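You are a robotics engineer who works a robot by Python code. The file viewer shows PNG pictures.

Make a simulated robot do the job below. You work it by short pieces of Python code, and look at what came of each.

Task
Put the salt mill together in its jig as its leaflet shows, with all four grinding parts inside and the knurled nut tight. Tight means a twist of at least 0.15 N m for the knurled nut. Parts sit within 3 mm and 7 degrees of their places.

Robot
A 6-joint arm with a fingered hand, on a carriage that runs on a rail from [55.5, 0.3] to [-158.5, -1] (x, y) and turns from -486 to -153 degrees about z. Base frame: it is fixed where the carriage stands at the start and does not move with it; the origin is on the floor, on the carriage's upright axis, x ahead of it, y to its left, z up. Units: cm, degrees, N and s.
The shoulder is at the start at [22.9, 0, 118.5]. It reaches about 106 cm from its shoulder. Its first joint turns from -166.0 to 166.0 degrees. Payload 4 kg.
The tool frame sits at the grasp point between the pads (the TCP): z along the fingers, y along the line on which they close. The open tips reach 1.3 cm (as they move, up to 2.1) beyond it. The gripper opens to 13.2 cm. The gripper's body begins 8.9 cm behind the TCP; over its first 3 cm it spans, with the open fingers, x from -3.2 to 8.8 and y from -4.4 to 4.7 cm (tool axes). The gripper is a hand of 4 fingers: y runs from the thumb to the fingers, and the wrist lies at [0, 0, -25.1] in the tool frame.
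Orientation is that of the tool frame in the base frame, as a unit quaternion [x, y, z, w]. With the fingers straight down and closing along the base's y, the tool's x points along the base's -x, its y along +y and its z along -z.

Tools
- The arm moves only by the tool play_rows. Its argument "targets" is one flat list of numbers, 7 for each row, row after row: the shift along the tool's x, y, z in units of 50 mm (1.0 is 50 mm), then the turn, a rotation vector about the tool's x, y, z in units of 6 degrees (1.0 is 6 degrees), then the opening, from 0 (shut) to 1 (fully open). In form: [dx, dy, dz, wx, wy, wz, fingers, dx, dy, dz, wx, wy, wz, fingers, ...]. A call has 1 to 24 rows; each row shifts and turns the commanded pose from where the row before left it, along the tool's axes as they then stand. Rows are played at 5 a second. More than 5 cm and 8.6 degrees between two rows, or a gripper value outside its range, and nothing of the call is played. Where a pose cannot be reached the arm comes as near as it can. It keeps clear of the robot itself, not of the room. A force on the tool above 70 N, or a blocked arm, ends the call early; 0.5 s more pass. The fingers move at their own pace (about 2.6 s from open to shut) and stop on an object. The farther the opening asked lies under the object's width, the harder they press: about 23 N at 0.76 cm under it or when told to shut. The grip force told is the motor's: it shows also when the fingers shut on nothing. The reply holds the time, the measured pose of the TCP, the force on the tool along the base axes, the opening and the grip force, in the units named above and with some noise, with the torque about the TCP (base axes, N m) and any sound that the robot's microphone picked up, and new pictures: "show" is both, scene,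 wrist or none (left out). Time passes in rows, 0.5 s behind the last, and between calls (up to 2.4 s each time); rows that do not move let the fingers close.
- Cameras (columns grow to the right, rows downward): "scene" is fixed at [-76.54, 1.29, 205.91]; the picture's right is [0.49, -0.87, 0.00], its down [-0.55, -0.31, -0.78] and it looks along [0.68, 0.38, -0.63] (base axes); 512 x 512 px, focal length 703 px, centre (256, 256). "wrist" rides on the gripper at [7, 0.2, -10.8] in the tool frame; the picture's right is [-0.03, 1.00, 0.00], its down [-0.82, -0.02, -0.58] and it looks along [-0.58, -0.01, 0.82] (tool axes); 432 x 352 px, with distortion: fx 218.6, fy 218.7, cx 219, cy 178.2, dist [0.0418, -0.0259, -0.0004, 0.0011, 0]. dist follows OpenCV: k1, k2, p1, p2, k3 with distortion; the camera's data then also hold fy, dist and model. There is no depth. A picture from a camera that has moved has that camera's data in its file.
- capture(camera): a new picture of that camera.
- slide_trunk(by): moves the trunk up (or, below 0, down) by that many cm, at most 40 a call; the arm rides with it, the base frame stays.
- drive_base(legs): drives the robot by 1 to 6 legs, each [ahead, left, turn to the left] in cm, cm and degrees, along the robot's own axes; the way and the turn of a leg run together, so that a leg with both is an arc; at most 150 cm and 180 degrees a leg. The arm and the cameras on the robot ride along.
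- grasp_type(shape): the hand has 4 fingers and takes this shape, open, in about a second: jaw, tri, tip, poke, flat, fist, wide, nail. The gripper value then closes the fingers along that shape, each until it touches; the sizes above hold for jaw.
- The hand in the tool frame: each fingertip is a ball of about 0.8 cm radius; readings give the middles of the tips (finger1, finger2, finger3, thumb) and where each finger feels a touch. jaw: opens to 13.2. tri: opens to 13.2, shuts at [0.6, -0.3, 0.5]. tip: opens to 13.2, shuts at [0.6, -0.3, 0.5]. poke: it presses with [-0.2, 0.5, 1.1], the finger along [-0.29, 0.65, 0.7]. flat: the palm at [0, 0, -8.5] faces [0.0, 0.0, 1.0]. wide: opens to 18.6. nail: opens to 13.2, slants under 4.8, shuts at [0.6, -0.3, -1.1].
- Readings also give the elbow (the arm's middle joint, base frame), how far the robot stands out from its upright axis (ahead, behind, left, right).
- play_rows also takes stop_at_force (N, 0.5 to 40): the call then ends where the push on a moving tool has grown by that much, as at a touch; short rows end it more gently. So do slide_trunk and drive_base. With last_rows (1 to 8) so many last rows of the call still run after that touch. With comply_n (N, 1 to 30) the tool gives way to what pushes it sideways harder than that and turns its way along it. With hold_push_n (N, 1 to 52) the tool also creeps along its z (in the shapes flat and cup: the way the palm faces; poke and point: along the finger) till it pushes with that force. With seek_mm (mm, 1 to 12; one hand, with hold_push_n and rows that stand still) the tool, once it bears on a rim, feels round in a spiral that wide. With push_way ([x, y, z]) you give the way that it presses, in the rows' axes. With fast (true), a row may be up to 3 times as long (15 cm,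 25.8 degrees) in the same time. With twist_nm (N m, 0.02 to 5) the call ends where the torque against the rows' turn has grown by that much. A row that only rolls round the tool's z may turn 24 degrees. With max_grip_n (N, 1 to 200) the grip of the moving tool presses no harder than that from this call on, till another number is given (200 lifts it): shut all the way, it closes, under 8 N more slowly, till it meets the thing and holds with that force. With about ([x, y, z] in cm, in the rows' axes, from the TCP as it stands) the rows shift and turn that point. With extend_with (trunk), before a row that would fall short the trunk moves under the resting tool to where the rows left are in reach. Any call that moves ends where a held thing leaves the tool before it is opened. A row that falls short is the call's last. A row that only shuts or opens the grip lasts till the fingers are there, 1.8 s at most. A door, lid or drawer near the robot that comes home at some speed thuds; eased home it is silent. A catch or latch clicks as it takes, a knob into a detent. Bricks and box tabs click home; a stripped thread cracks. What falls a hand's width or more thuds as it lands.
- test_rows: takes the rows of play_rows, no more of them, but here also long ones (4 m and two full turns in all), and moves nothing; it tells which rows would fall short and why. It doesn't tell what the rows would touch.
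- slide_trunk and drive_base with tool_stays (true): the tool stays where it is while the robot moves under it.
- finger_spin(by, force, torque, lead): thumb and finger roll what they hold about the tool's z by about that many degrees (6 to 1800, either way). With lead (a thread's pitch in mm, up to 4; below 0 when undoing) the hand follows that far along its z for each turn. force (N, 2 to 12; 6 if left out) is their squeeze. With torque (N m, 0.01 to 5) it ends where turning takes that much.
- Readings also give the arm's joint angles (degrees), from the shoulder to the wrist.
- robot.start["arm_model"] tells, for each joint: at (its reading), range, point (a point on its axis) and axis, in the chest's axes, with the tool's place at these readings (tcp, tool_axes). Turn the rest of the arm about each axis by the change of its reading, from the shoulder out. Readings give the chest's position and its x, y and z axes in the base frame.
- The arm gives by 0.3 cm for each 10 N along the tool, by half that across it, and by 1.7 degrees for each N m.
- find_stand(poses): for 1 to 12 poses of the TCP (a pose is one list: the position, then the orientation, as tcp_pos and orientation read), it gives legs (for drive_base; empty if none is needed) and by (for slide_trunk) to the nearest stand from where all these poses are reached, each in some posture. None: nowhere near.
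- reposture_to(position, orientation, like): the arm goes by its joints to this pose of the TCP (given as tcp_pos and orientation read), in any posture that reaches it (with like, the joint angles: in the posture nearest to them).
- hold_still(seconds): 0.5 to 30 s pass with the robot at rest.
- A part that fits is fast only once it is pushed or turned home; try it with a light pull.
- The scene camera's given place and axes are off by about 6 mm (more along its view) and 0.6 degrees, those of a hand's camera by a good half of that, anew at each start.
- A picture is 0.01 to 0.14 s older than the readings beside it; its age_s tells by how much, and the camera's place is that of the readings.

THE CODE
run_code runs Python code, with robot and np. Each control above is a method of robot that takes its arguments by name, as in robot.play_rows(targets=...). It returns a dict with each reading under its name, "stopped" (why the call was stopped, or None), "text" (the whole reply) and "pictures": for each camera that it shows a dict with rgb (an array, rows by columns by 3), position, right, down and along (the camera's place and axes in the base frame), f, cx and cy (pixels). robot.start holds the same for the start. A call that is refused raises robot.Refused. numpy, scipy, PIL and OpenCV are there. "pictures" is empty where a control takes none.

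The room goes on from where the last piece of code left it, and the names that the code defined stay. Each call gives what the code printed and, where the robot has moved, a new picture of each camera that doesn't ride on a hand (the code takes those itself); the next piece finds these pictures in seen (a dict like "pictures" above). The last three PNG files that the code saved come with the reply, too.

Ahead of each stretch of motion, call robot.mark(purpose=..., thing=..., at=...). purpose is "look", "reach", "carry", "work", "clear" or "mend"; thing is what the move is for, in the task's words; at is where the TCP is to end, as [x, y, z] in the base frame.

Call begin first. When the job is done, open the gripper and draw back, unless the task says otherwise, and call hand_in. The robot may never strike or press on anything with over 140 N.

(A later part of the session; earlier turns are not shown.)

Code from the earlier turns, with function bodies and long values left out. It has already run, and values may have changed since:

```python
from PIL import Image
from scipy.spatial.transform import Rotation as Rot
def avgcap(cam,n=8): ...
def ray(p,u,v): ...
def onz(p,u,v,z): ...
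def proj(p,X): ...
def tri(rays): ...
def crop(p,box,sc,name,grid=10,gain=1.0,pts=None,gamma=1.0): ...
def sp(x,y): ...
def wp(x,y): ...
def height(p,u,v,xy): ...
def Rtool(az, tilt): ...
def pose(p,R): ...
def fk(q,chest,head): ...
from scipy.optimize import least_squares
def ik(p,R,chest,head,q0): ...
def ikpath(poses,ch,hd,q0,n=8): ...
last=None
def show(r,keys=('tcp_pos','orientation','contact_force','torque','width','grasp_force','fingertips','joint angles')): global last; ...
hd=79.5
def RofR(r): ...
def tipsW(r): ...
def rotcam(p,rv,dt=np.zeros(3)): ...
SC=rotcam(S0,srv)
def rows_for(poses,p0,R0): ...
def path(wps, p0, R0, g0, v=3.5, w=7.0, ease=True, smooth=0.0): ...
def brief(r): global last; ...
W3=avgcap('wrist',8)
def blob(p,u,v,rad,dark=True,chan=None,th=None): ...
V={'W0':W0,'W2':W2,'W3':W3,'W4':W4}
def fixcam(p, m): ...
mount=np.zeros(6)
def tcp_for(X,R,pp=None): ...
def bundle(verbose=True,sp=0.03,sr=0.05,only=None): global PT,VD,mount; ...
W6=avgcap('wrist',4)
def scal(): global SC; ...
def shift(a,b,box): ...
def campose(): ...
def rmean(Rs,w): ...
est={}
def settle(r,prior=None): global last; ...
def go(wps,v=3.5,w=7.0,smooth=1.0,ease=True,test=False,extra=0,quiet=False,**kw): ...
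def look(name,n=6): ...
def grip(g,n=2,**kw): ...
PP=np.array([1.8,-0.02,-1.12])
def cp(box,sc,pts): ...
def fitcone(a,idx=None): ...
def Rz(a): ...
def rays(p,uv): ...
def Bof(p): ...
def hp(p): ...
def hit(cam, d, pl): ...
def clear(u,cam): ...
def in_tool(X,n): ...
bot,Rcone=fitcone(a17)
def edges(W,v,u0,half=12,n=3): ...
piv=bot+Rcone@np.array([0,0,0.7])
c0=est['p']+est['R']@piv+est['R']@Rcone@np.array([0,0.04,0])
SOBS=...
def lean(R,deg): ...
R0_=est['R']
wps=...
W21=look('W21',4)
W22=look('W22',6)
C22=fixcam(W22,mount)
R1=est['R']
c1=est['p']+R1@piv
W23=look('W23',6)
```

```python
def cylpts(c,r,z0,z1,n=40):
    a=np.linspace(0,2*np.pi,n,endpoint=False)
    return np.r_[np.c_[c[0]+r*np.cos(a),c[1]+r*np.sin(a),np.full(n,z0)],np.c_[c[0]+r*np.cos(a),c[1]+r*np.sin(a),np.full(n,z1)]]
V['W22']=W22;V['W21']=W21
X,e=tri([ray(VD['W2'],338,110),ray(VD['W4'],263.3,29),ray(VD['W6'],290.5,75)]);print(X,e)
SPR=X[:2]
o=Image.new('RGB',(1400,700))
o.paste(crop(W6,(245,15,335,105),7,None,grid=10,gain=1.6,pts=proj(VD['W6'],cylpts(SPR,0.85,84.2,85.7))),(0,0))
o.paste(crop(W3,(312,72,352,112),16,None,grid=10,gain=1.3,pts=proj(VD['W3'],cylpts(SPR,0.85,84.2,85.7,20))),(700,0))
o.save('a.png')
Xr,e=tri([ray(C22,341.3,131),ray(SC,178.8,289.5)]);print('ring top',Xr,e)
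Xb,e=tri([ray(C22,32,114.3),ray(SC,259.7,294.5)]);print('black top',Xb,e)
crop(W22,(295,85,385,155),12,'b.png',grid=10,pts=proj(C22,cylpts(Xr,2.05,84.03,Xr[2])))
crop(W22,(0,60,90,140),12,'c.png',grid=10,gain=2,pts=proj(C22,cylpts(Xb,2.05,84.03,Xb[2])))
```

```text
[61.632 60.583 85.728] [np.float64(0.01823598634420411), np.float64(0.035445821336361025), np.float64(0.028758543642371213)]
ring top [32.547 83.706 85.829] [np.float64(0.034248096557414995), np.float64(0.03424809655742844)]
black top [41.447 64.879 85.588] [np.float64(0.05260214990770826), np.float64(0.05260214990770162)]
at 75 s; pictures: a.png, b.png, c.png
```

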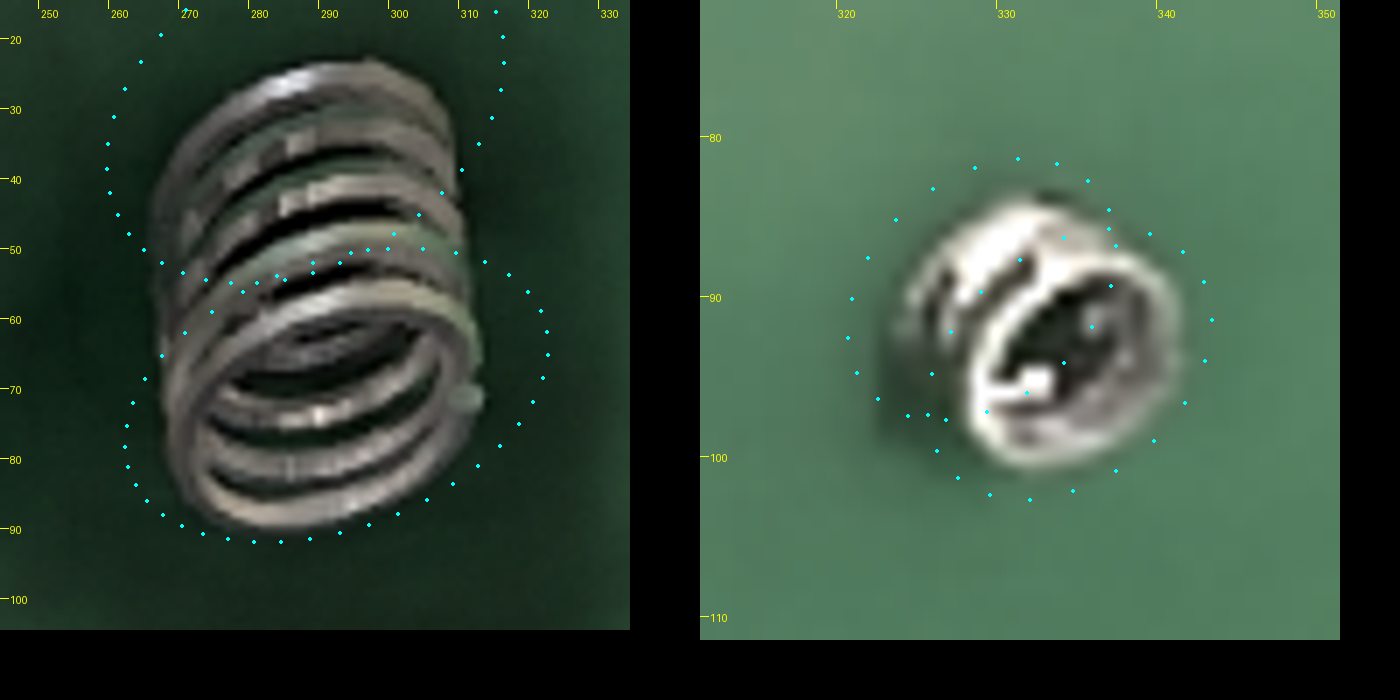

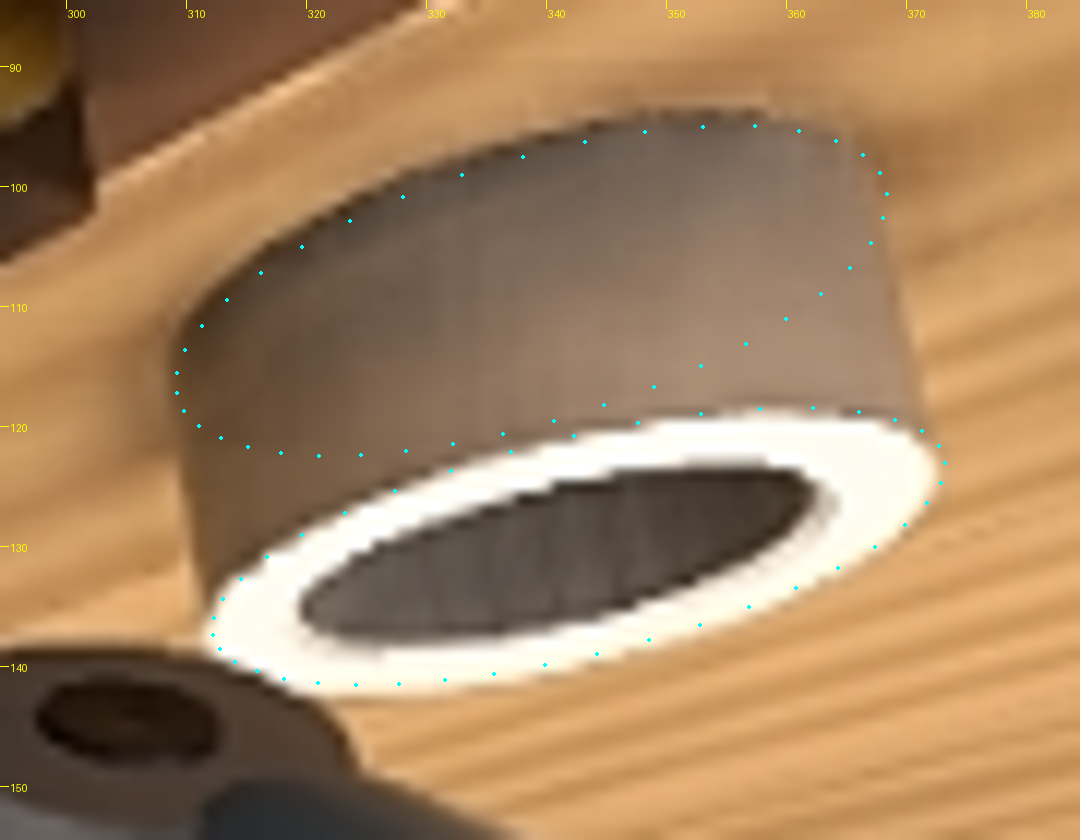

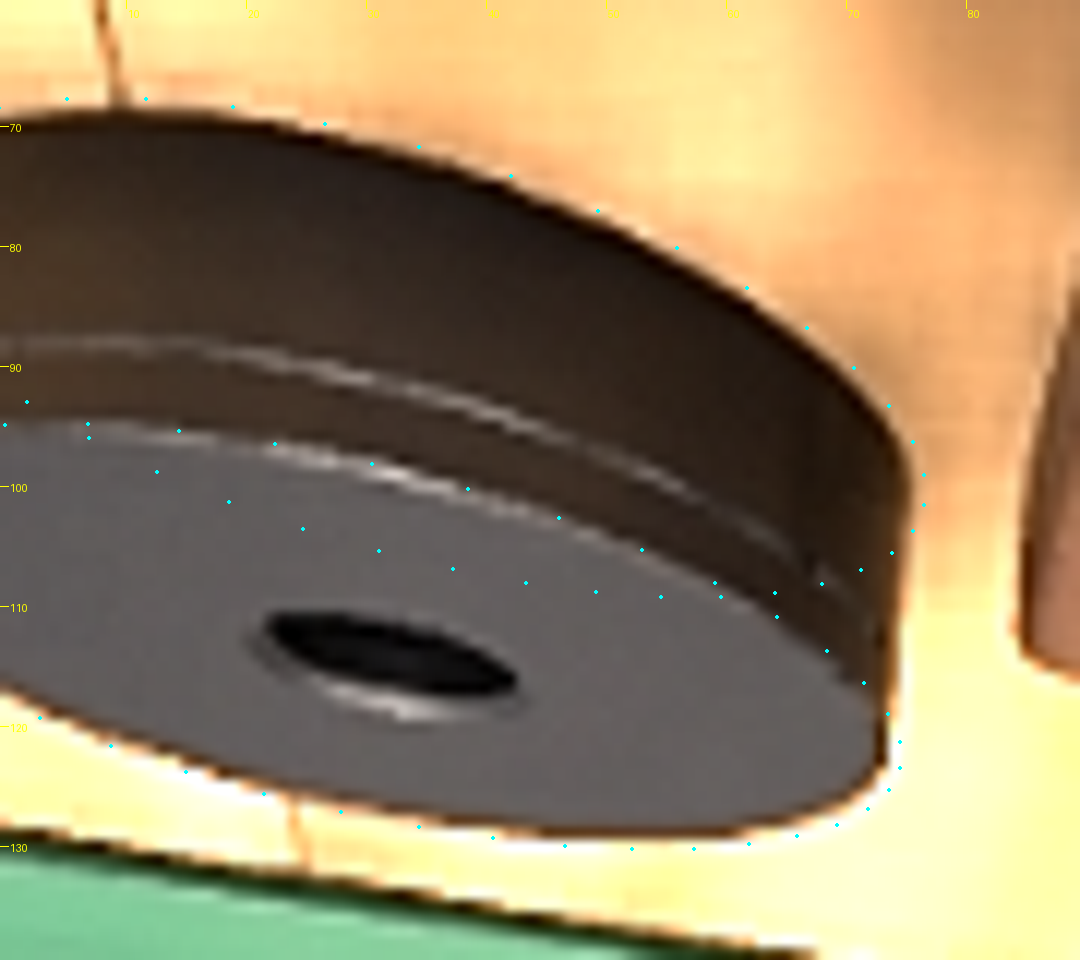

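```python
TILT=43
def handpts(gap=4.0):
    P=[]
    for x in (1.8,-1.8):
        for s in (1,-1):
            k=np.array([[x,s*(gap/2+.8),-1.1],[x,s*(gap/2+3.2),-1.9],[x,s*(gap/2+4.3),-4.6],[x,s*3.2,-9.3]])
            for i in range(3):
                for t in np.linspace(0,1,5): P.append(np.r_[k[i]+(k[i+1]-k[i])*t,1.05])
    for x in np.linspace(-2.5,2.5,4):
        for y in np.linspace(-3.6,3.6,5):
            for z in (-9.6,-12,-15): P.append([x,y,z,1.0])
    for x in (4,6,7.6):
        for y in (-.6,.8):
            for z in (-10.1,-12): P.append([x,y,z,1.2])
    for z in (-18,-22,-25): P.append([0,0,z,5])
    return np.array(P)
OBJ={'shaft':([33.97,72.8],0.42,106.8),'body':([24.1,88.4],3.0,98.2),'head':([10.7,61.9],2.9,89.8),'ring':([32.5,83.6],2.0,85.85),'black':([41.45,64.9],2.0,85.6),'jig':([33.97,72.8],4.5,86.3),'table':([40,90],60,84.2)}
def clearance(wps,gap=4.0,skip=(),p0=None,R0=None):
    ps=path(wps,est['p'] if p0 is None else p0,est['R'] if R0 is None else R0,0,1.0,3,False,1.0*3)
    H=handpts(gap);out={}
    for p,R,g in ps:
        Q=p+H[:,:3]@R.T
        for k,(c,r,zt) in OBJ.items():
            if k in skip: continue
            dr=np.linalg.norm(Q[:,:2]-c,axis=1)-r;dz=Q[:,2]-zt
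            d=np.where((dr<0)&(dz<0),np.maximum(dr,dz),np.hypot(np.maximum(dr,0),np.maximum(dz,0)))-H[:,3]
            out[k]=min(out.get(k,99),d.min())
        # leaflet: plane from the table edge y~94 leaning back
        out['leaf']=min(out.get('leaf',99),np.where(Q[:,0]>37,((94+(Q[:,0]-40)*.03-Q[:,1])*0.88+(Q[:,2]-84)*0.47)-H[:,3],99).min())
    print({k:round(float(v),1) for k,v in out.items()})
def fwd(az): return np.array([np.cos(np.radians(az)),np.sin(np.radians(az)),0])
def lft(az): return fwd(az+90)
def W_(X,az,g,tilt=None):
    R=Rtool(az,TILT if tilt is None else tilt);return (tcp_for(X,R),R,g)
SPR=np.array([61.7,60.55]);SH=np.array([33.97,72.8,0])
pn=est['p']+est['R']@PP
wps=[(est['p']+[0,0,1.6]-0.5*fwd(37),est['R'],0.29),W_(pn-6.5*fwd(37)+[0,0,6.5],32,0.29),W_([36,61.5,95],15,0.27),W_([50,60.5,93],5,0.24),W_(np.r_[SPR,87.4]-0.6*fwd(5),5,0.21)]
clearance(wps)
go(wps,test=True)
```

```text
{'shaft': 1.3, 'body': 8.3, 'head': 8.4, 'ring': 5.6, 'black': 4.2, 'jig': 1.1, 'table': 2.1, 'leaf': 21.5}
NOT PLAYED 16 every row is in reach
fingertips at the last pose, as now bent (base frame): [[61.1, 62.2, 87.3], [63.7, 61.3, 89.9], [63.8, 60.1, 89.9], [61.3, 58.7, 87.3]]
at 75 s; pictures: scene
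```

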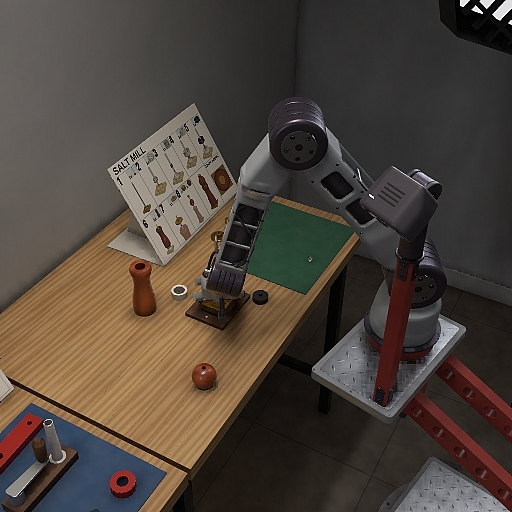

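```python
robot.mark(purpose='clear',thing='grinding cone',at=list(wps[1][0]))
r=grip(0.29,n=1)
W24=look('W24',3)
robot.mark(purpose='reach',thing='spring',at=list(W_(np.r_[SPR,85.2],5,0)[0]))
if last['width']>3.3:
    r=go(wps,v=2.8,w=6,smooth=1.0,extra=1)
    W25=look('W25',8)
    crop(W25,(150,60,290,200),7,'b.png',grid=10,gain=1.5,pts=proj(fixcam(W25,mount),cylpts(SPR,0.65,84.2,85.6,24)))
crop(W24,(120,50,320,200),5,'a.png',grid=10,gain=1.3)
```

```text
time: 76.6
tcp_pos: [35.44, 74.13, 87.96]
orientation: [-0.296, 0.883, 0.136, 0.337]
contact_force: [-0.5, 0.6, 0.5]
mean force: [0.05, 0.17, 0.48]
torque: [-0.02, 0.02, 0.0]
width: 3.97
grasp_force: 0.0
fingertips: [[1.84, 2.81, -1.11], [-1.71, 2.71, -1.12], [-1.8, -2.62, -1.07], [1.83, -2.84, -1.08]]
joint angles: [-40.6, 33.1, 0.0, 131.6, -83.3, 42.1, 70.6]
joints allow a turn about the tool's z of: [100.0, -240.0]
chest position: [42.93, 28.12, 108.41]
time: 80.8
tcp_pos: [63.35, 60.74, 88.12]
orientation: [-0.04, 0.93, 0.017, 0.365]
contact_force: [0.2, -0.6, 0.3]
torque: [0.02, 0.0, 0.04]
width: 2.8
grasp_force: 0.1
fingertips: [[1.78, 2.15, -1.08], [-1.85, 2.24, -1.12], [-1.82, -2.18, -1.1], [1.77, -2.26, -1.07]]
joint angles: [-4.3, 29.2, 0.0, 146.2, -96.2, 42.3, 83.5]
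joints allow a turn about the tool's z of: [80.0, -250.0]
chest position: [42.92, 28.12, 108.41]
rows 20 | stopped None | est-target [ 0.059 -0.009  0.077] rot [ 0.051  0.053 -0.034] | pinch at [61.161 60.49  87.479]
at 81 s; pictures: scene, b.png, a.png
```

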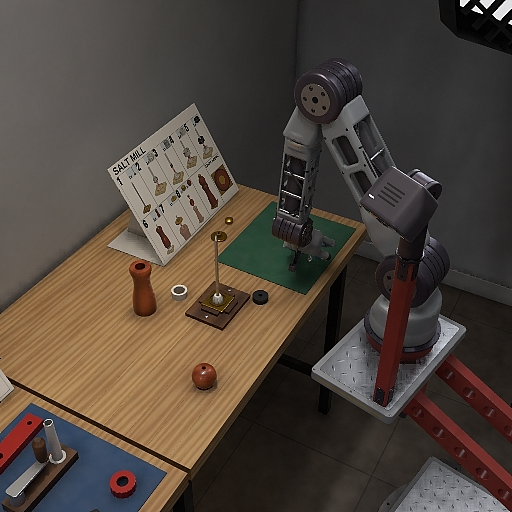

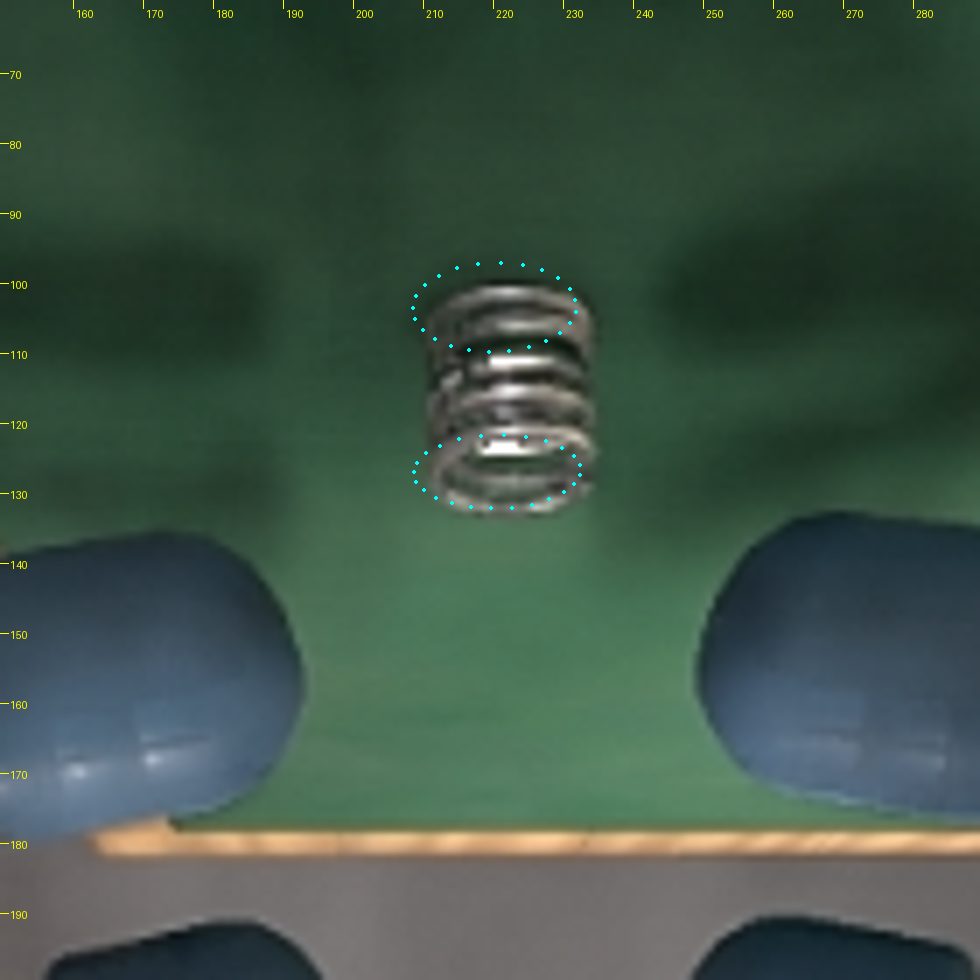

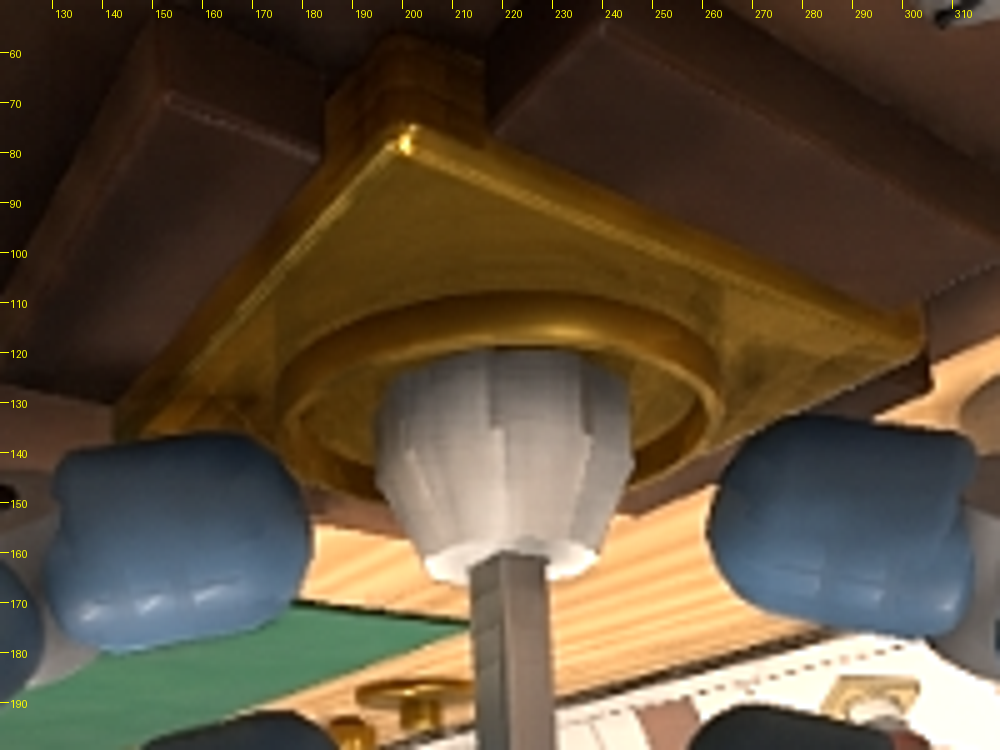

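```python
def sil(cam,u,v,c):
    o,d=ray(cam,u,v);n=np.cross([0,0,1],d);n/=np.linalg.norm(n);return (np.r_[c[:2],0]-o)@n
C25=fixcam(W25,mount)
def f(x):
    r=[]
    for cam,ul,ur,v in [(VD['W6'],267,311,55),(C25,210.4,234.4,115),(VD['W4'],249.2,277.3,25)]:
        r+= [sil(cam,ul,v,x)-x[2],sil(cam,ur,v,x)+x[2]]
    r.append(sil(VD['W3'],334.7,94.1,x));r.append(sil(VD['W2'],338,110,x))
    return r
s=least_squares(f,[61.7,60.55,.65]);print(s.x,s.fun)
SPR=s.x[:2]+lft(5)[:2]*(-(s.fun[2]+s.fun[3])/2);print(SPR)
Xs=np.r_[SPR,0]-0.08*fwd(2)
r=go([W_(Xs+[0,0,86.4],2,0.2),W_(Xs+[0,0,85.5],2,0.2)],v=0.7,w=2,smooth=.4,quiet=True)
r=go([W_(Xs+[0,0,84.95],2,0.2)],v=0.15,ease=False,stop_at_force=3)
W26=look('W26',4)
crop(W26,(150,100,290,200),7,'a.png',grid=10,gain=1.5,pts=proj(fixcam(W26,mount),cylpts(SPR,0.65,84.2,85.6,24)))
```

```text
[61.64  60.606  0.646] [ 0.037  0.083 -0.04  -0.064  0.008 -0.014 -0.027  0.015]
[61.636 60.658]
rows 5 | stopped None | est-target [-0.013  0.004 -0.011] rot [ 0.12  -0.126 -0.068] | pinch at [61.543 60.663 85.485]
time: 83.5
tcp_pos: [63.63, 60.63, 85.7]
orientation: [-0.014, 0.93, 0.008, 0.368]
contact_force: [0.6, 0.1, 2.6]
torque: [0.01, 0.01, 0.03]
width: 2.68
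grasp_force: 0.1
fingertips: [[1.71, 2.11, -1.07], [-1.83, 2.2, -1.11], [-1.83, -2.13, -1.06], [1.91, -2.18, -1.14]]
touch: [[2.28, 1.59, -0.32], -, -, [2.39, -1.54, -0.35]]
joint angles: [-4.0, 33.8, 0.0, 144.4, -96.6, 43.0, 87.8]
joints allow a turn about the tool's z of: [80.0, -260.0]
chest position: [42.92, 28.11, 108.41]
stopped in row 4: the force on the tool changed by as much as was asked; the commanded pose now lies on the row's line, as far along as the tool got
rows 4 | stopped stopped in row 4: the force on the tool changed by as much as was asked; the commanded pose now lies on the row's line, as far along as the tool got | est-target [-0.005 -0.104  0.315] rot [ 0.283 -0.2   -0.166] | pinch at [61.552 60.559 85.257]
at 84 s; pictures: scene, a.png
```

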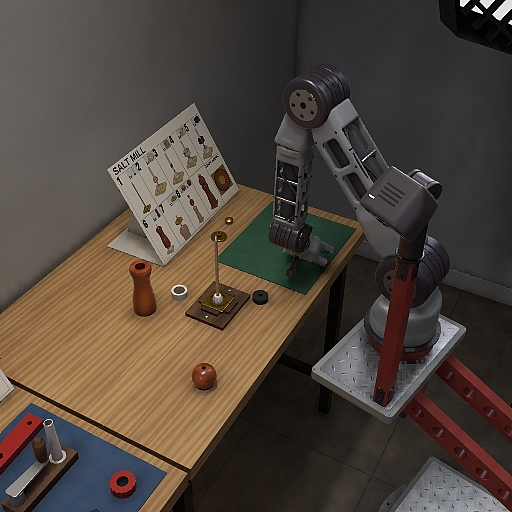

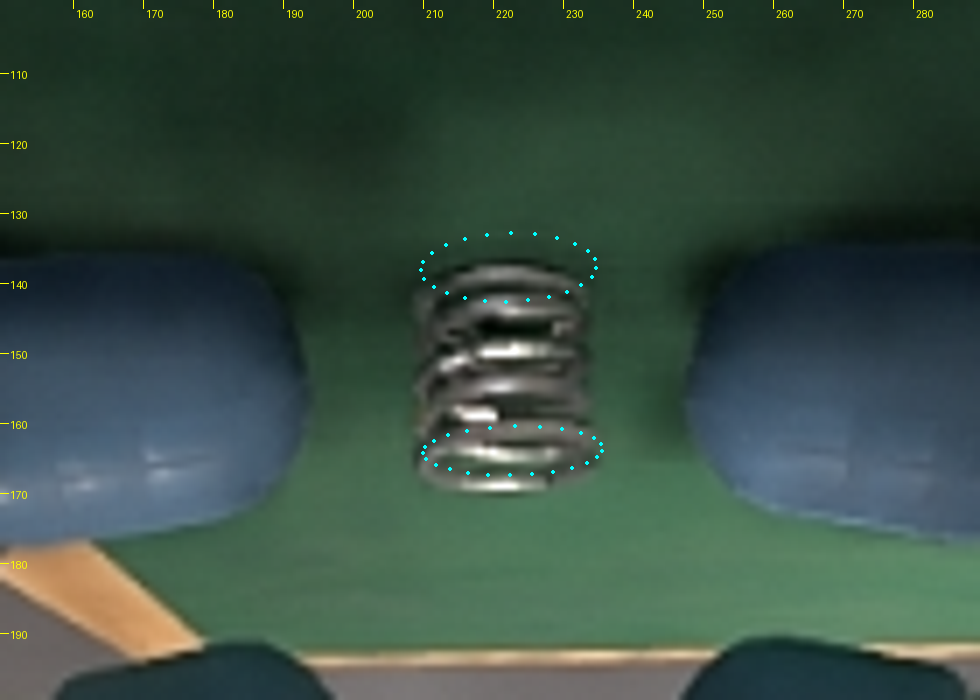

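```python
r=grip(0.0,n=5,max_grip_n=8)
W27=look('W27',4)
robot.mark(purpose='carry',thing='spring',at=list(W_([33.97,72.8,89],37,0)[0]))
r=go([(est['p']+[0,0,1.5],est['R'],0)],v=0.6,extra=0)
W28=look('W28',6)
o=Image.new('RGB',(1440,720))
for i,W in enumerate((W27,W28)): o.paste(crop(W,(180,115,260,195),9,None,grid=10,gain=1.7),(720*i,0))
o.save('a.png')
```

```text
time: 85.0
tcp_pos: [63.63, 60.64, 85.69]
orientation: [-0.014, 0.93, 0.008, 0.368]
contact_force: [0.2, -0.7, 1.7]
mean force: [-0.04, 0.06, 2.17]
torque: [-0.02, 0.05, 0.02]
width: 0.59
grasp_force: 6.9
fingertips: [[1.79, 1.19, -1.12], [-1.8, 0.84, -0.95], [-1.82, -0.52, -0.98], [1.93, -1.39, -1.06]]
touch: [[1.66, 0.43, -0.91], -, -, [2.18, -0.9, -0.53]]
joint angles: [-4.0, 33.8, 0.0, 144.4, -96.5, 43.0, 87.7]
joints allow a turn about the tool's z of: [80.0, -260.0]
chest position: [42.93, 28.12, 108.41]
time: 86.4
tcp_pos: [63.7, 60.45, 87.16]
orientation: [-0.014, 0.929, 0.008, 0.369]
contact_force: [-0.2, 0.6, -0.4]
torque: [0.0, -0.01, -0.02]
width: 0.42
grasp_force: 3.3
fingertips: [[1.83, 1.15, -1.15], [-1.82, 0.76, -1.18], [-1.84, -0.51, -1.09], [1.91, -1.25, -1.1]]
touch: [[1.85, 0.47, -0.7], -, -, [1.79, -0.77, -0.85]]
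joint angles: [-4.0, 31.1, 0.0, 144.8, -94.1, 42.8, 84.4]
joints allow a turn about the tool's z of: [80.0, -250.0]
chest position: [42.92, 28.11, 108.41]
rows 5 | stopped None | est-target [ 0.008 -0.013 -0.03 ] rot [-0.016 -0.017  0.01 ] | pinch at [61.558 60.55  86.719]
at 86 s; pictures: scene, a.png
```

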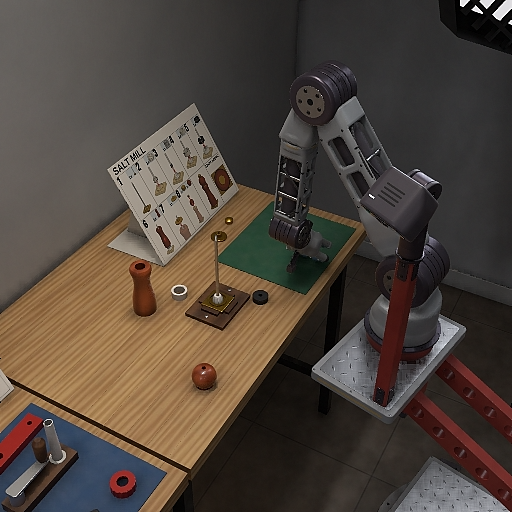

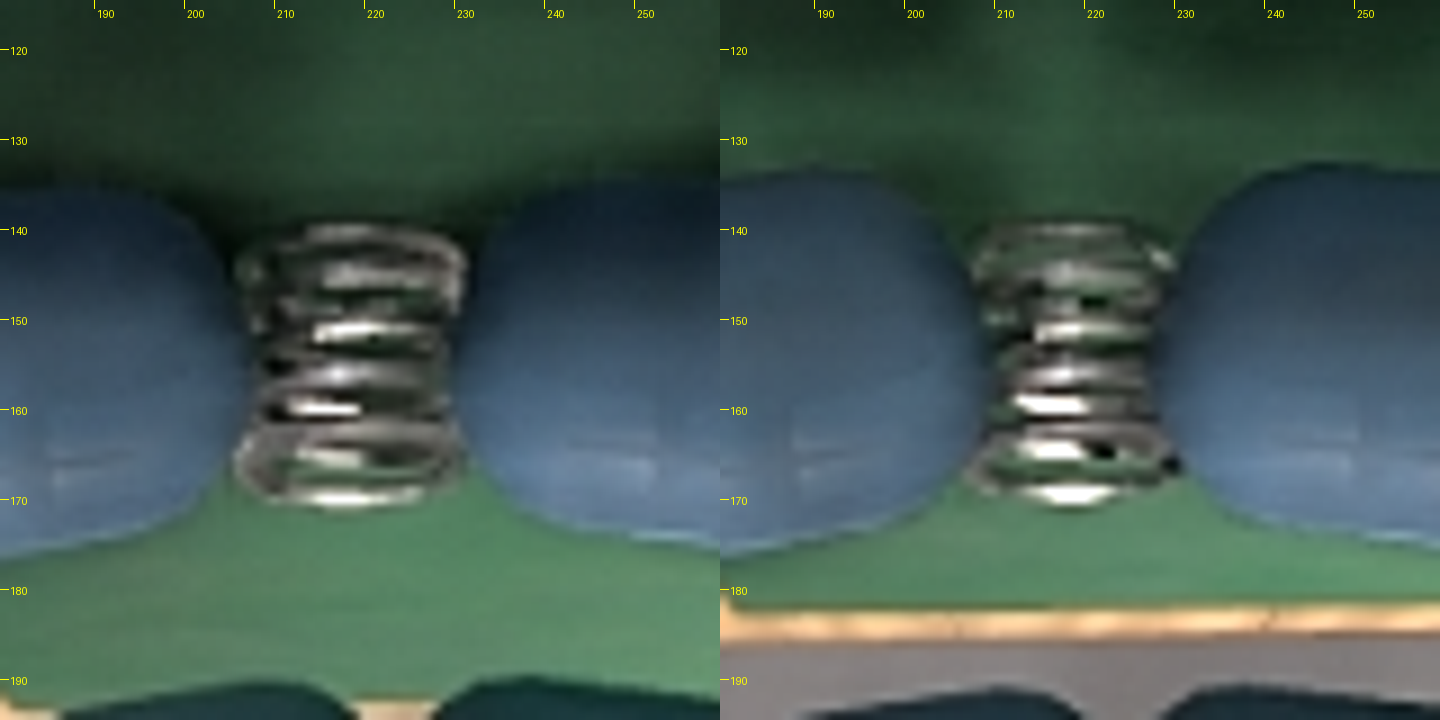

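```python
def Bc_(t): return Rtool(0,t).T      # columns: forward, left, up in the tool frame
B43=Bc_(43)
sb=PP+B43@np.array([0.17,-0.13,-0.95])
SHT=np.array([33.96,72.8,106.74])
def Wp(X,az,g,pp,tilt=None):
    R=Rtool(az,TILT if tilt is None else tilt);return (tcp_for(X,R,pp),R,g)
wps=[Wp([59,61.5,91],2,0,sb),Wp([53,65,104],12,0,sb),Wp([45,69,110.5],25,0,sb),Wp(SHT+[1.5,-0.5,2.8],36,0,sb),Wp(SHT+[0,0,0.9],37,0,sb)]
clearance(wps,gap=1)
r=go(wps,v=2.7,w=6,extra=1)
W29=look('W29',8);C29=fixcam(W29,mount)
cb=est['p']+est['R']@sb
crop(W29,(180,80,260,190),9,'a.png',grid=5,pts=proj(C29,np.r_[cylpts(cb,0.65,cb[2],cb[2]+1.5,24),[SHT,SHT-[0,0,1.68]]]))
```

```text
{'shaft': 0.9, 'body': 15.0, 'head': 23.5, 'ring': 23.0, 'black': 7.8, 'jig': 14.4, 'table': 2.3, 'leaf': 27.4}
time: 90.8
tcp_pos: [35.39, 74.22, 108.94]
orientation: [-0.299, 0.881, 0.115, 0.347]
contact_force: [-0.2, 0.1, 0.1]
torque: [-0.02, 0.0, 0.01]
width: 0.42
grasp_force: 3.2
fingertips: [[1.83, 1.15, -1.15], [-1.82, 0.76, -1.18], [-1.84, -0.51, -1.09], [1.91, -1.25, -1.1]]
touch: [[1.82, 0.53, -0.7], -, -, [1.77, -0.71, -0.81]]
joint angles: [-41.0, 9.4, 0.0, 122.5, -53.8, 56.9, 27.6]
joints allow a turn about the tool's z of: [140.0, -200.0]
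chest position: [42.93, 28.11, 108.41]
rows 20 | stopped None | est-target [-0.023  0.054 -0.017] rot [-0.112 -0.02   0.148] | pinch at [ 33.726  72.851 108.575]
at 91 s; pictures: scene, a.png
```

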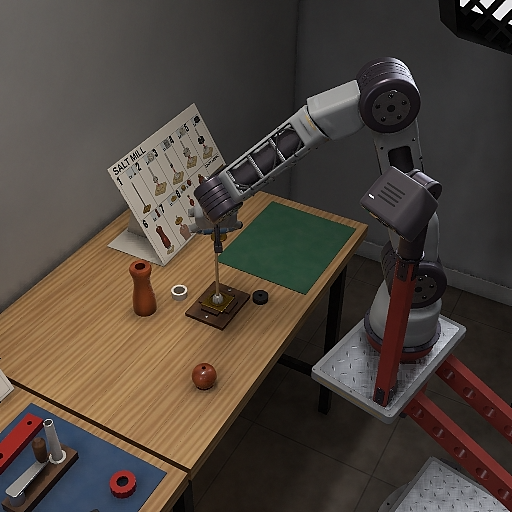

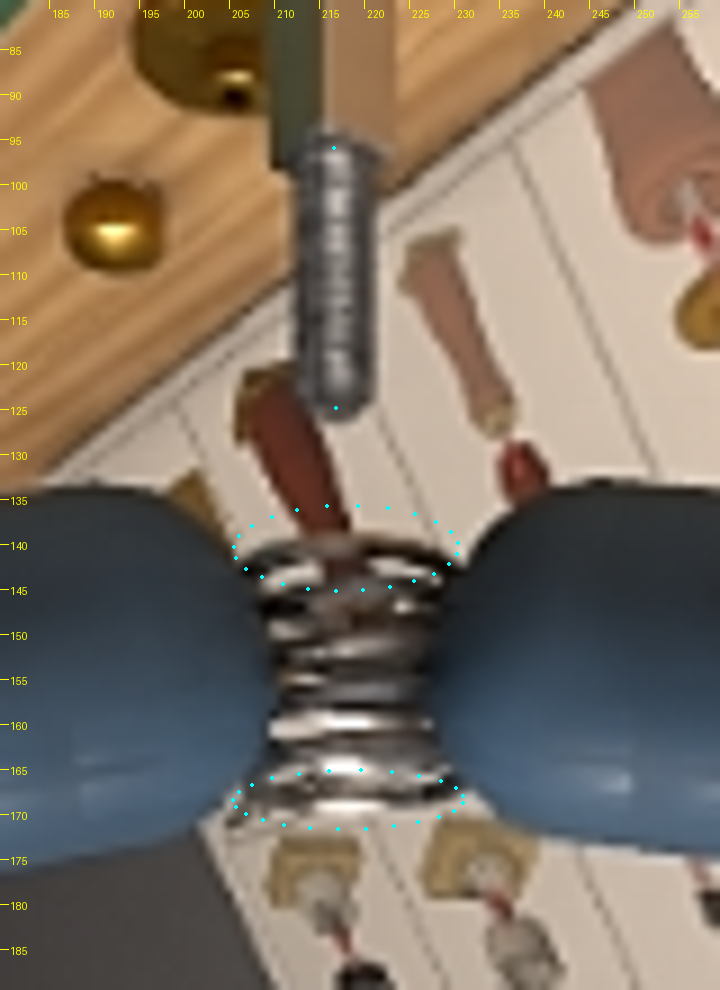

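```python
o=Image.new('RGB',(1600,800))
for i,W in enumerate((W27,W28,W29)): o.paste(crop(W,(202,130,235,180),16,None,grid=5,gain=1.7 if i<2 else 1.1),(533*i,0))
o.save('a.png')
```

```text
at 91 s; pictures: a.png
```

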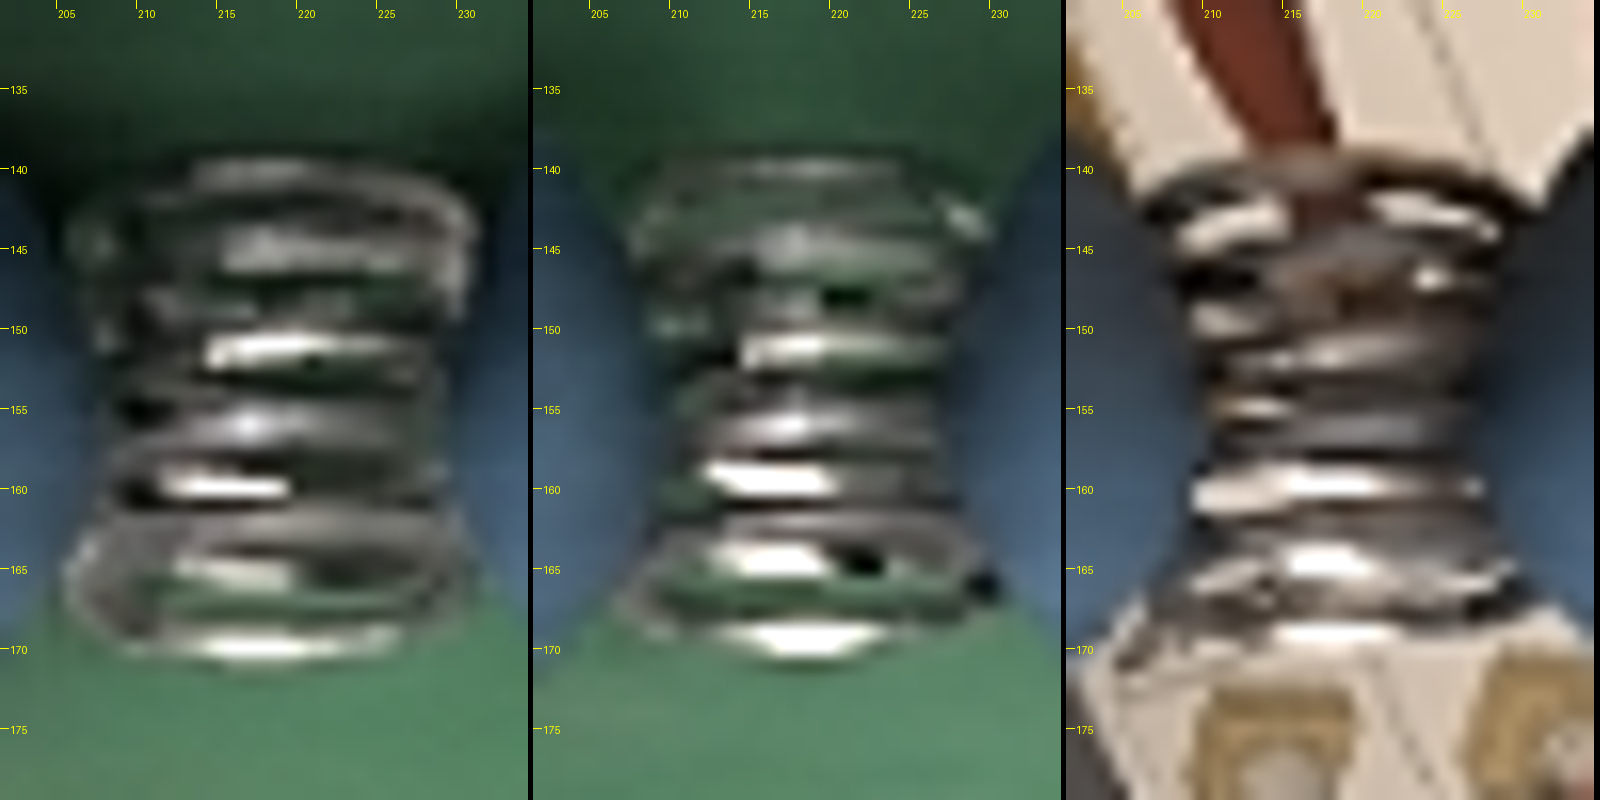

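```python
sb=PP+B43@np.array([0.33,-0.11,-0.9])
R1=est['R']
# lateral place from the picture: the shaft's line lies 0.07 cm to the right of the spring
b0=est['p']+R1@sb
tgt=b0-0.07*lft(37);tgt=tgt+fwd(37)*((SHT-tgt)@fwd(37));print(b0,tgt)
r=go([(tcp_for(np.r_[tgt[:2],107.1],R1,sb),R1,0)],v=0.3,ease=False,quiet=True)
r=go([(tcp_for(np.r_[tgt[:2],105.4],R1,sb),R1,0)],v=0.2,ease=False,stop_at_force=2)
W30=look('W30',8);C30=fixcam(W30,mount)
cb=est['p']+est['R']@sb;print(cb)
crop(W30,(180,90,260,190),9,'a.png',grid=5,pts=proj(C30,np.r_[cylpts(cb,0.65,cb[2],cb[2]+1.35,24),[SHT,SHT-[0,0,1.68]]]))
```

```text
[ 34.056  72.961 107.675] [ 33.96   72.8   107.675]
rows 3 | stopped None | est-target [ 0.047  0.03  -0.029] rot [-0.083 -0.01   0.067] | pinch at [ 33.679  72.718 107.973]
time: 93.9
tcp_pos: [35.46, 74.05, 106.65]
orientation: [-0.298, 0.882, 0.115, 0.346]
contact_force: [-0.9, 0.5, -0.8]
torque: [-0.02, 0.01, 0.0]
width: 0.42
grasp_force: 3.8
fingertips: [[1.83, 1.15, -1.15], [-1.82, 0.76, -1.18], [-1.84, -0.51, -1.09], [1.91, -1.25, -1.1]]
touch: [[1.81, 0.53, -0.67], -, -, [1.81, -0.81, -0.75]]
joint angles: [-41.3, 11.3, 0.0, 124.2, -55.7, 55.0, 31.3]
joints allow a turn about the tool's z of: [140.0, -200.0]
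chest position: [42.93, 28.12, 108.41]
rows 9 | stopped None | est-target [ 0.025  0.035 -0.037] rot [-0.082  0.035  0.069] | pinch at [ 33.657  72.723 106.266]
[ 33.986  72.832 105.365]
at 94 s; pictures: scene, a.png
```

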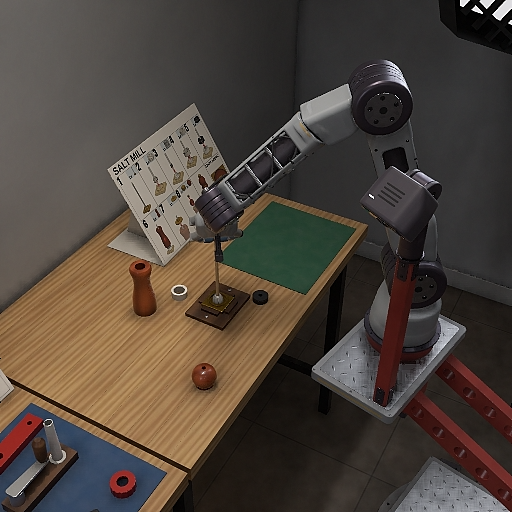

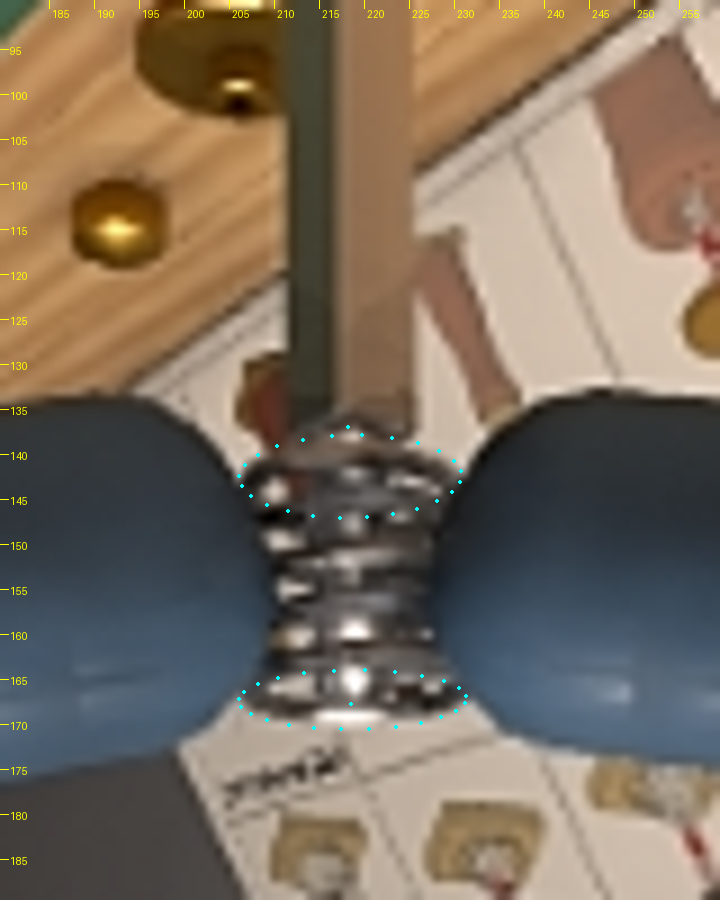

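```python
R1=est['R'];b0=est['p']+R1@sb
r=go([(tcp_for(np.r_[b0[:2],103.6],R1,sb),R1,0)],v=0.2,ease=False,stop_at_force=2.5)
W31=look('W31',6);d=shift(W30,W31,(206,138,212,170));print(d)
crop(W31,(180,90,260,210),8,'a.png',grid=5)
```

```text
time: 96.1
tcp_pos: [35.2, 73.92, 104.98]
orientation: [-0.298, 0.882, 0.115, 0.346]
contact_force: [0.6, -0.7, 0.3]
torque: [0.02, -0.02, -0.01]
width: 0.42
grasp_force: 3.5
fingertips: [[1.83, 1.15, -1.15], [-1.82, 0.76, -1.18], [-1.84, -0.51, -1.09], [1.91, -1.25, -1.1]]
touch: [[1.85, 0.51, -0.73], -, -, [1.76, -0.83, -0.91]]
joint angles: [-41.4, 13.0, 0.0, 125.3, -57.2, 53.5, 34.2]
joints allow a turn about the tool's z of: [130.0, -200.0]
chest position: [42.92, 28.12, 108.41]
rows 9 | stopped None | est-target [-0.036 -0.03   0.019] rot [-0.046  0.019  0.037] | pinch at [ 33.621  72.692 104.521]
[-0.479 -0.528]
at 96 s; pictures: scene, a.png
```

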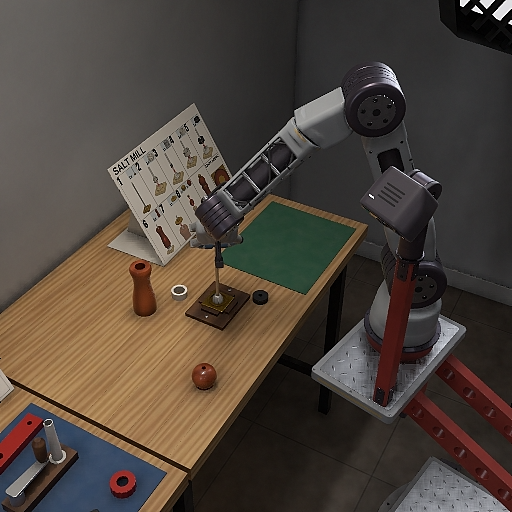

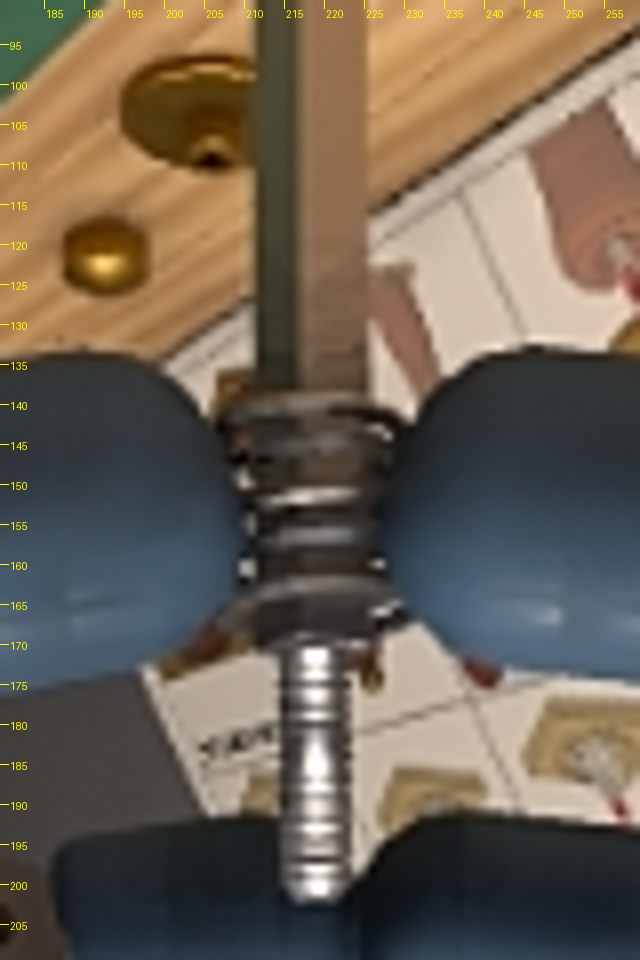

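```python
R1=est['R'];b0=est['p']+R1@sb
def rows_down(dists,R):
    d=R.T@np.array([0,0,-1.]);return sum([list(map(float,d*s/5))+[0,0,0,0.0] for s in dists],[])
def down(total,slow,fast=1.5,step=0.18,**kw):
    n=int(np.ceil((total-slow)/fast));m=int(np.ceil(slow/step))
    ds=([(total-slow)/n]*n if n>0 else [])+[slow/m]*m
    rows=rows_down(ds,est['R']);t=robot.test_rows(targets=rows)['text']
    if not t.startswith('every row'): print(t);return
    p1=est['p']-[0,0,total]
    r=robot.play_rows(targets=rows,**kw);settle(r,None if r['stopped'] else (p1,est['R']));brief(r);return r
r=down(b0[2]-87.7,1.1,stop_at_force=2.5)
W32=look('W32',6);print(est['p']+est['R']@sb)
crop(W32,(150,60,290,200),7,'a.png',grid=10,gain=1.3)
```

```text
time: 104.1
tcp_pos: [35.32, 73.87, 89.27]
orientation: [-0.298, 0.882, 0.114, 0.347]
contact_force: [-0.9, -0.1, -0.3]
torque: [0.03, 0.0, -0.01]
width: 0.43
grasp_force: 5.4
fingertips: [[1.83, 1.15, -1.15], [-1.82, 0.76, -1.18], [-1.84, -0.51, -1.09], [1.82, -1.35, -1.17]]
touch: [[1.8, 0.62, -0.57], -, -, [1.75, -0.69, -0.69]]
joint angles: [-41.4, 32.1, 0.0, 129.9, -76.8, 43.9, 63.3]
joints allow a turn about the tool's z of: [110.0, -230.0]
chest position: [42.92, 28.12, 108.41]
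stopped in row 17: the force on the tool changed by as much as was asked; the commanded pose now lies on the row's line, as far along as the tool got
[33.924 72.652 87.932]
at 104 s; pictures: scene, a.png
```

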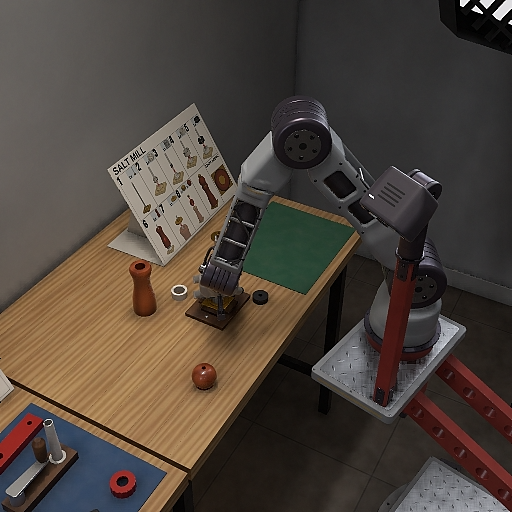

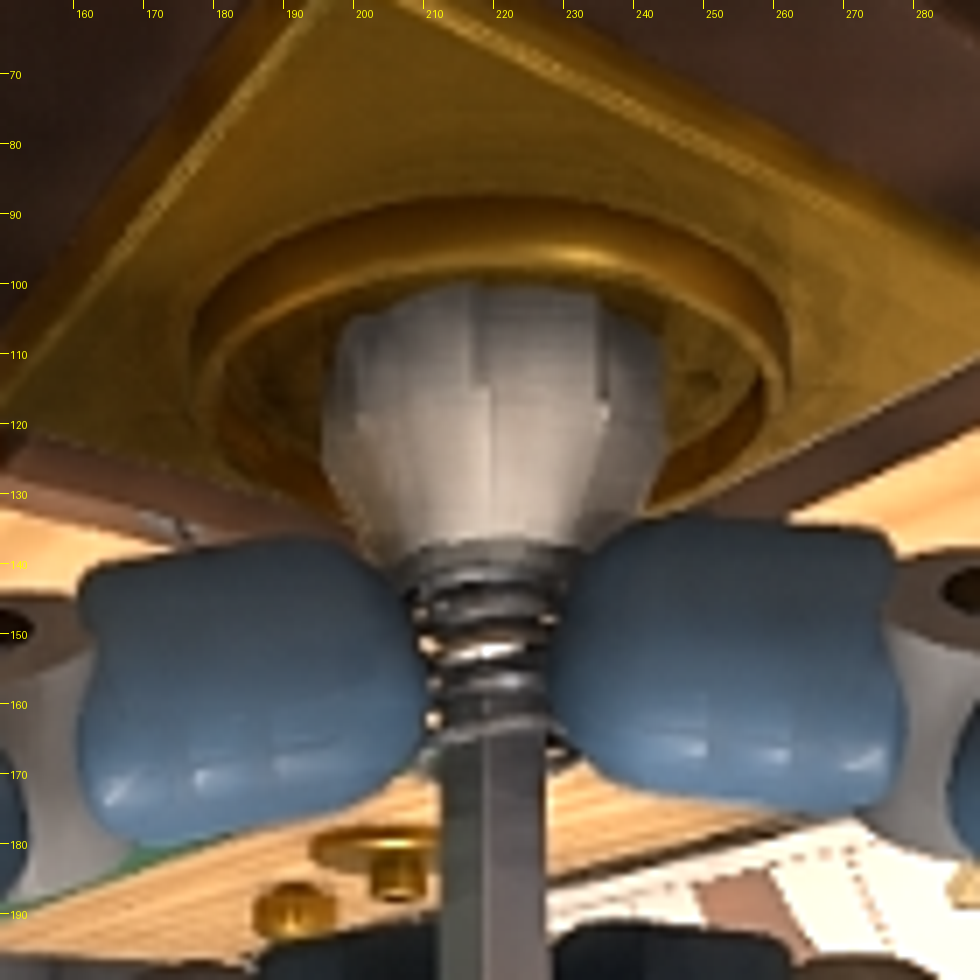

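```python
ch=np.array([42.92,28.12,108.41]);RING=np.array([32.52,83.65]);BLK=np.array([41.45,64.9])
def clear1(p,R,gap,skip=()):
    H=handpts(gap);Q=p+H[:,:3]@R.T;out={}
    for k,(c,r,zt) in OBJ.items():
        if k in skip: continue
        dr=np.linalg.norm(Q[:,:2]-c,axis=1)-r;dz=Q[:,2]-zt
        out[k]=round(float((np.where((dr<0)&(dz<0),np.maximum(dr,dz),np.hypot(np.maximum(dr,0),np.maximum(dz,0)))-H[:,3]).min()),1)
    return out
for az in (37,50,60,75,130,140,150,160,170,180):
    p,R,g=W_(np.r_[RING,85.05],az,0);print(az,clear1(p,R,4.7,skip=('ring','table','head')))
for az in (150,165):
    q=[-7,40,0,115,-100,-35,-50]
    for n,X in [('ring',np.r_[RING,85.05]),('ring up',np.r_[RING,109]),('top',[34,72.8,109]),('bot',[34,72.8,87.2]),('blk',np.r_[BLK,85.05]),('body',[24.1,88.4,95]),('bodyup',[24.1,88.4,119]),('bodytop',[34,72.8,119])]:
        p,R,g=W_(X,az,0);q,e=ik(p,R,ch,hd,q);print(az,n,q.round(0),round(e,2))
```

```text
37 {'shaft': 2.7, 'body': -1.4, 'black': 11.0, 'jig': -0.3}
50 {'shaft': 3.1, 'body': -1.2, 'black': 10.9, 'jig': 0.4}
60 {'shaft': 1.5, 'body': -1.0, 'black': 11.2, 'jig': 1.1}
75 {'shaft': -1.2, 'body': -0.6, 'black': 10.9, 'jig': 0.2}
130 {'shaft': 0.5, 'body': 2.4, 'black': 7.1, 'jig': 0.3}
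140 {'shaft': 2.2, 'body': 2.9, 'black': 8.1, 'jig': 0.8}
150 {'shaft': 3.1, 'body': 3.6, 'black': 9.6, 'jig': 0.1}
160 {'shaft': 2.6, 'body': 3.0, 'black': 11.4, 'jig': -0.4}
170 {'shaft': 2.4, 'body': 2.4, 'black': 11.2, 'jig': -0.7}
180 {'shaft': 2.8, 'body': 1.9, 'black': 10.9, 'jig': -0.7}
150 ring [ -7.  41.   0. 118. -87. -38. -59.] 0.0
150 ring up [  -7.   17.    0.  111. -122.  -46.  -13.] 0.0
150 top [  -4.    4.    0.  129. -119.  -46.  -20.] 0.0
150 bot [ -4.  32.   0. 136. -79. -40. -74.] 0.0
150 blk [ 11.  34.   0. 145. -82. -43. -89.] 0.0
150 body [ -17.   34.    0.  109. -103.  -34.  -30.] 0.0
150 bodyup [ -17.   17.    0.   94. -134.  -50.   12.] 0.0
150 bodytop [  -4.   -3.    0.  119. -130.  -55.   -3.] 0.0
165 ring [  -6.   44.    0.  111. -106.  -44.  -53.] 0.0
165 ring up [  -6.   21.    0.  105. -128.  -58.  -20.] 0.0
165 top [  -3.    9.    0.  123. -126.  -57.  -27.] 0.0
165 bot [  -3.   34.    0.  130. -100.  -43.  -67.] 0.0
165 blk [  11.   35.    0.  139. -103.  -44.  -82.] 0.0
165 body [ -15.   37.    0.  102. -115.  -45.  -30.] 0.0
165 bodyup [ -15.   22.    0.   87. -134.  -63.    1.] 0.0
165 bodytop [  -3.    2.    0.  114. -133.  -67.  -14.] 0.0
at 104 s; pictures: none, as the robot has not moved
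```

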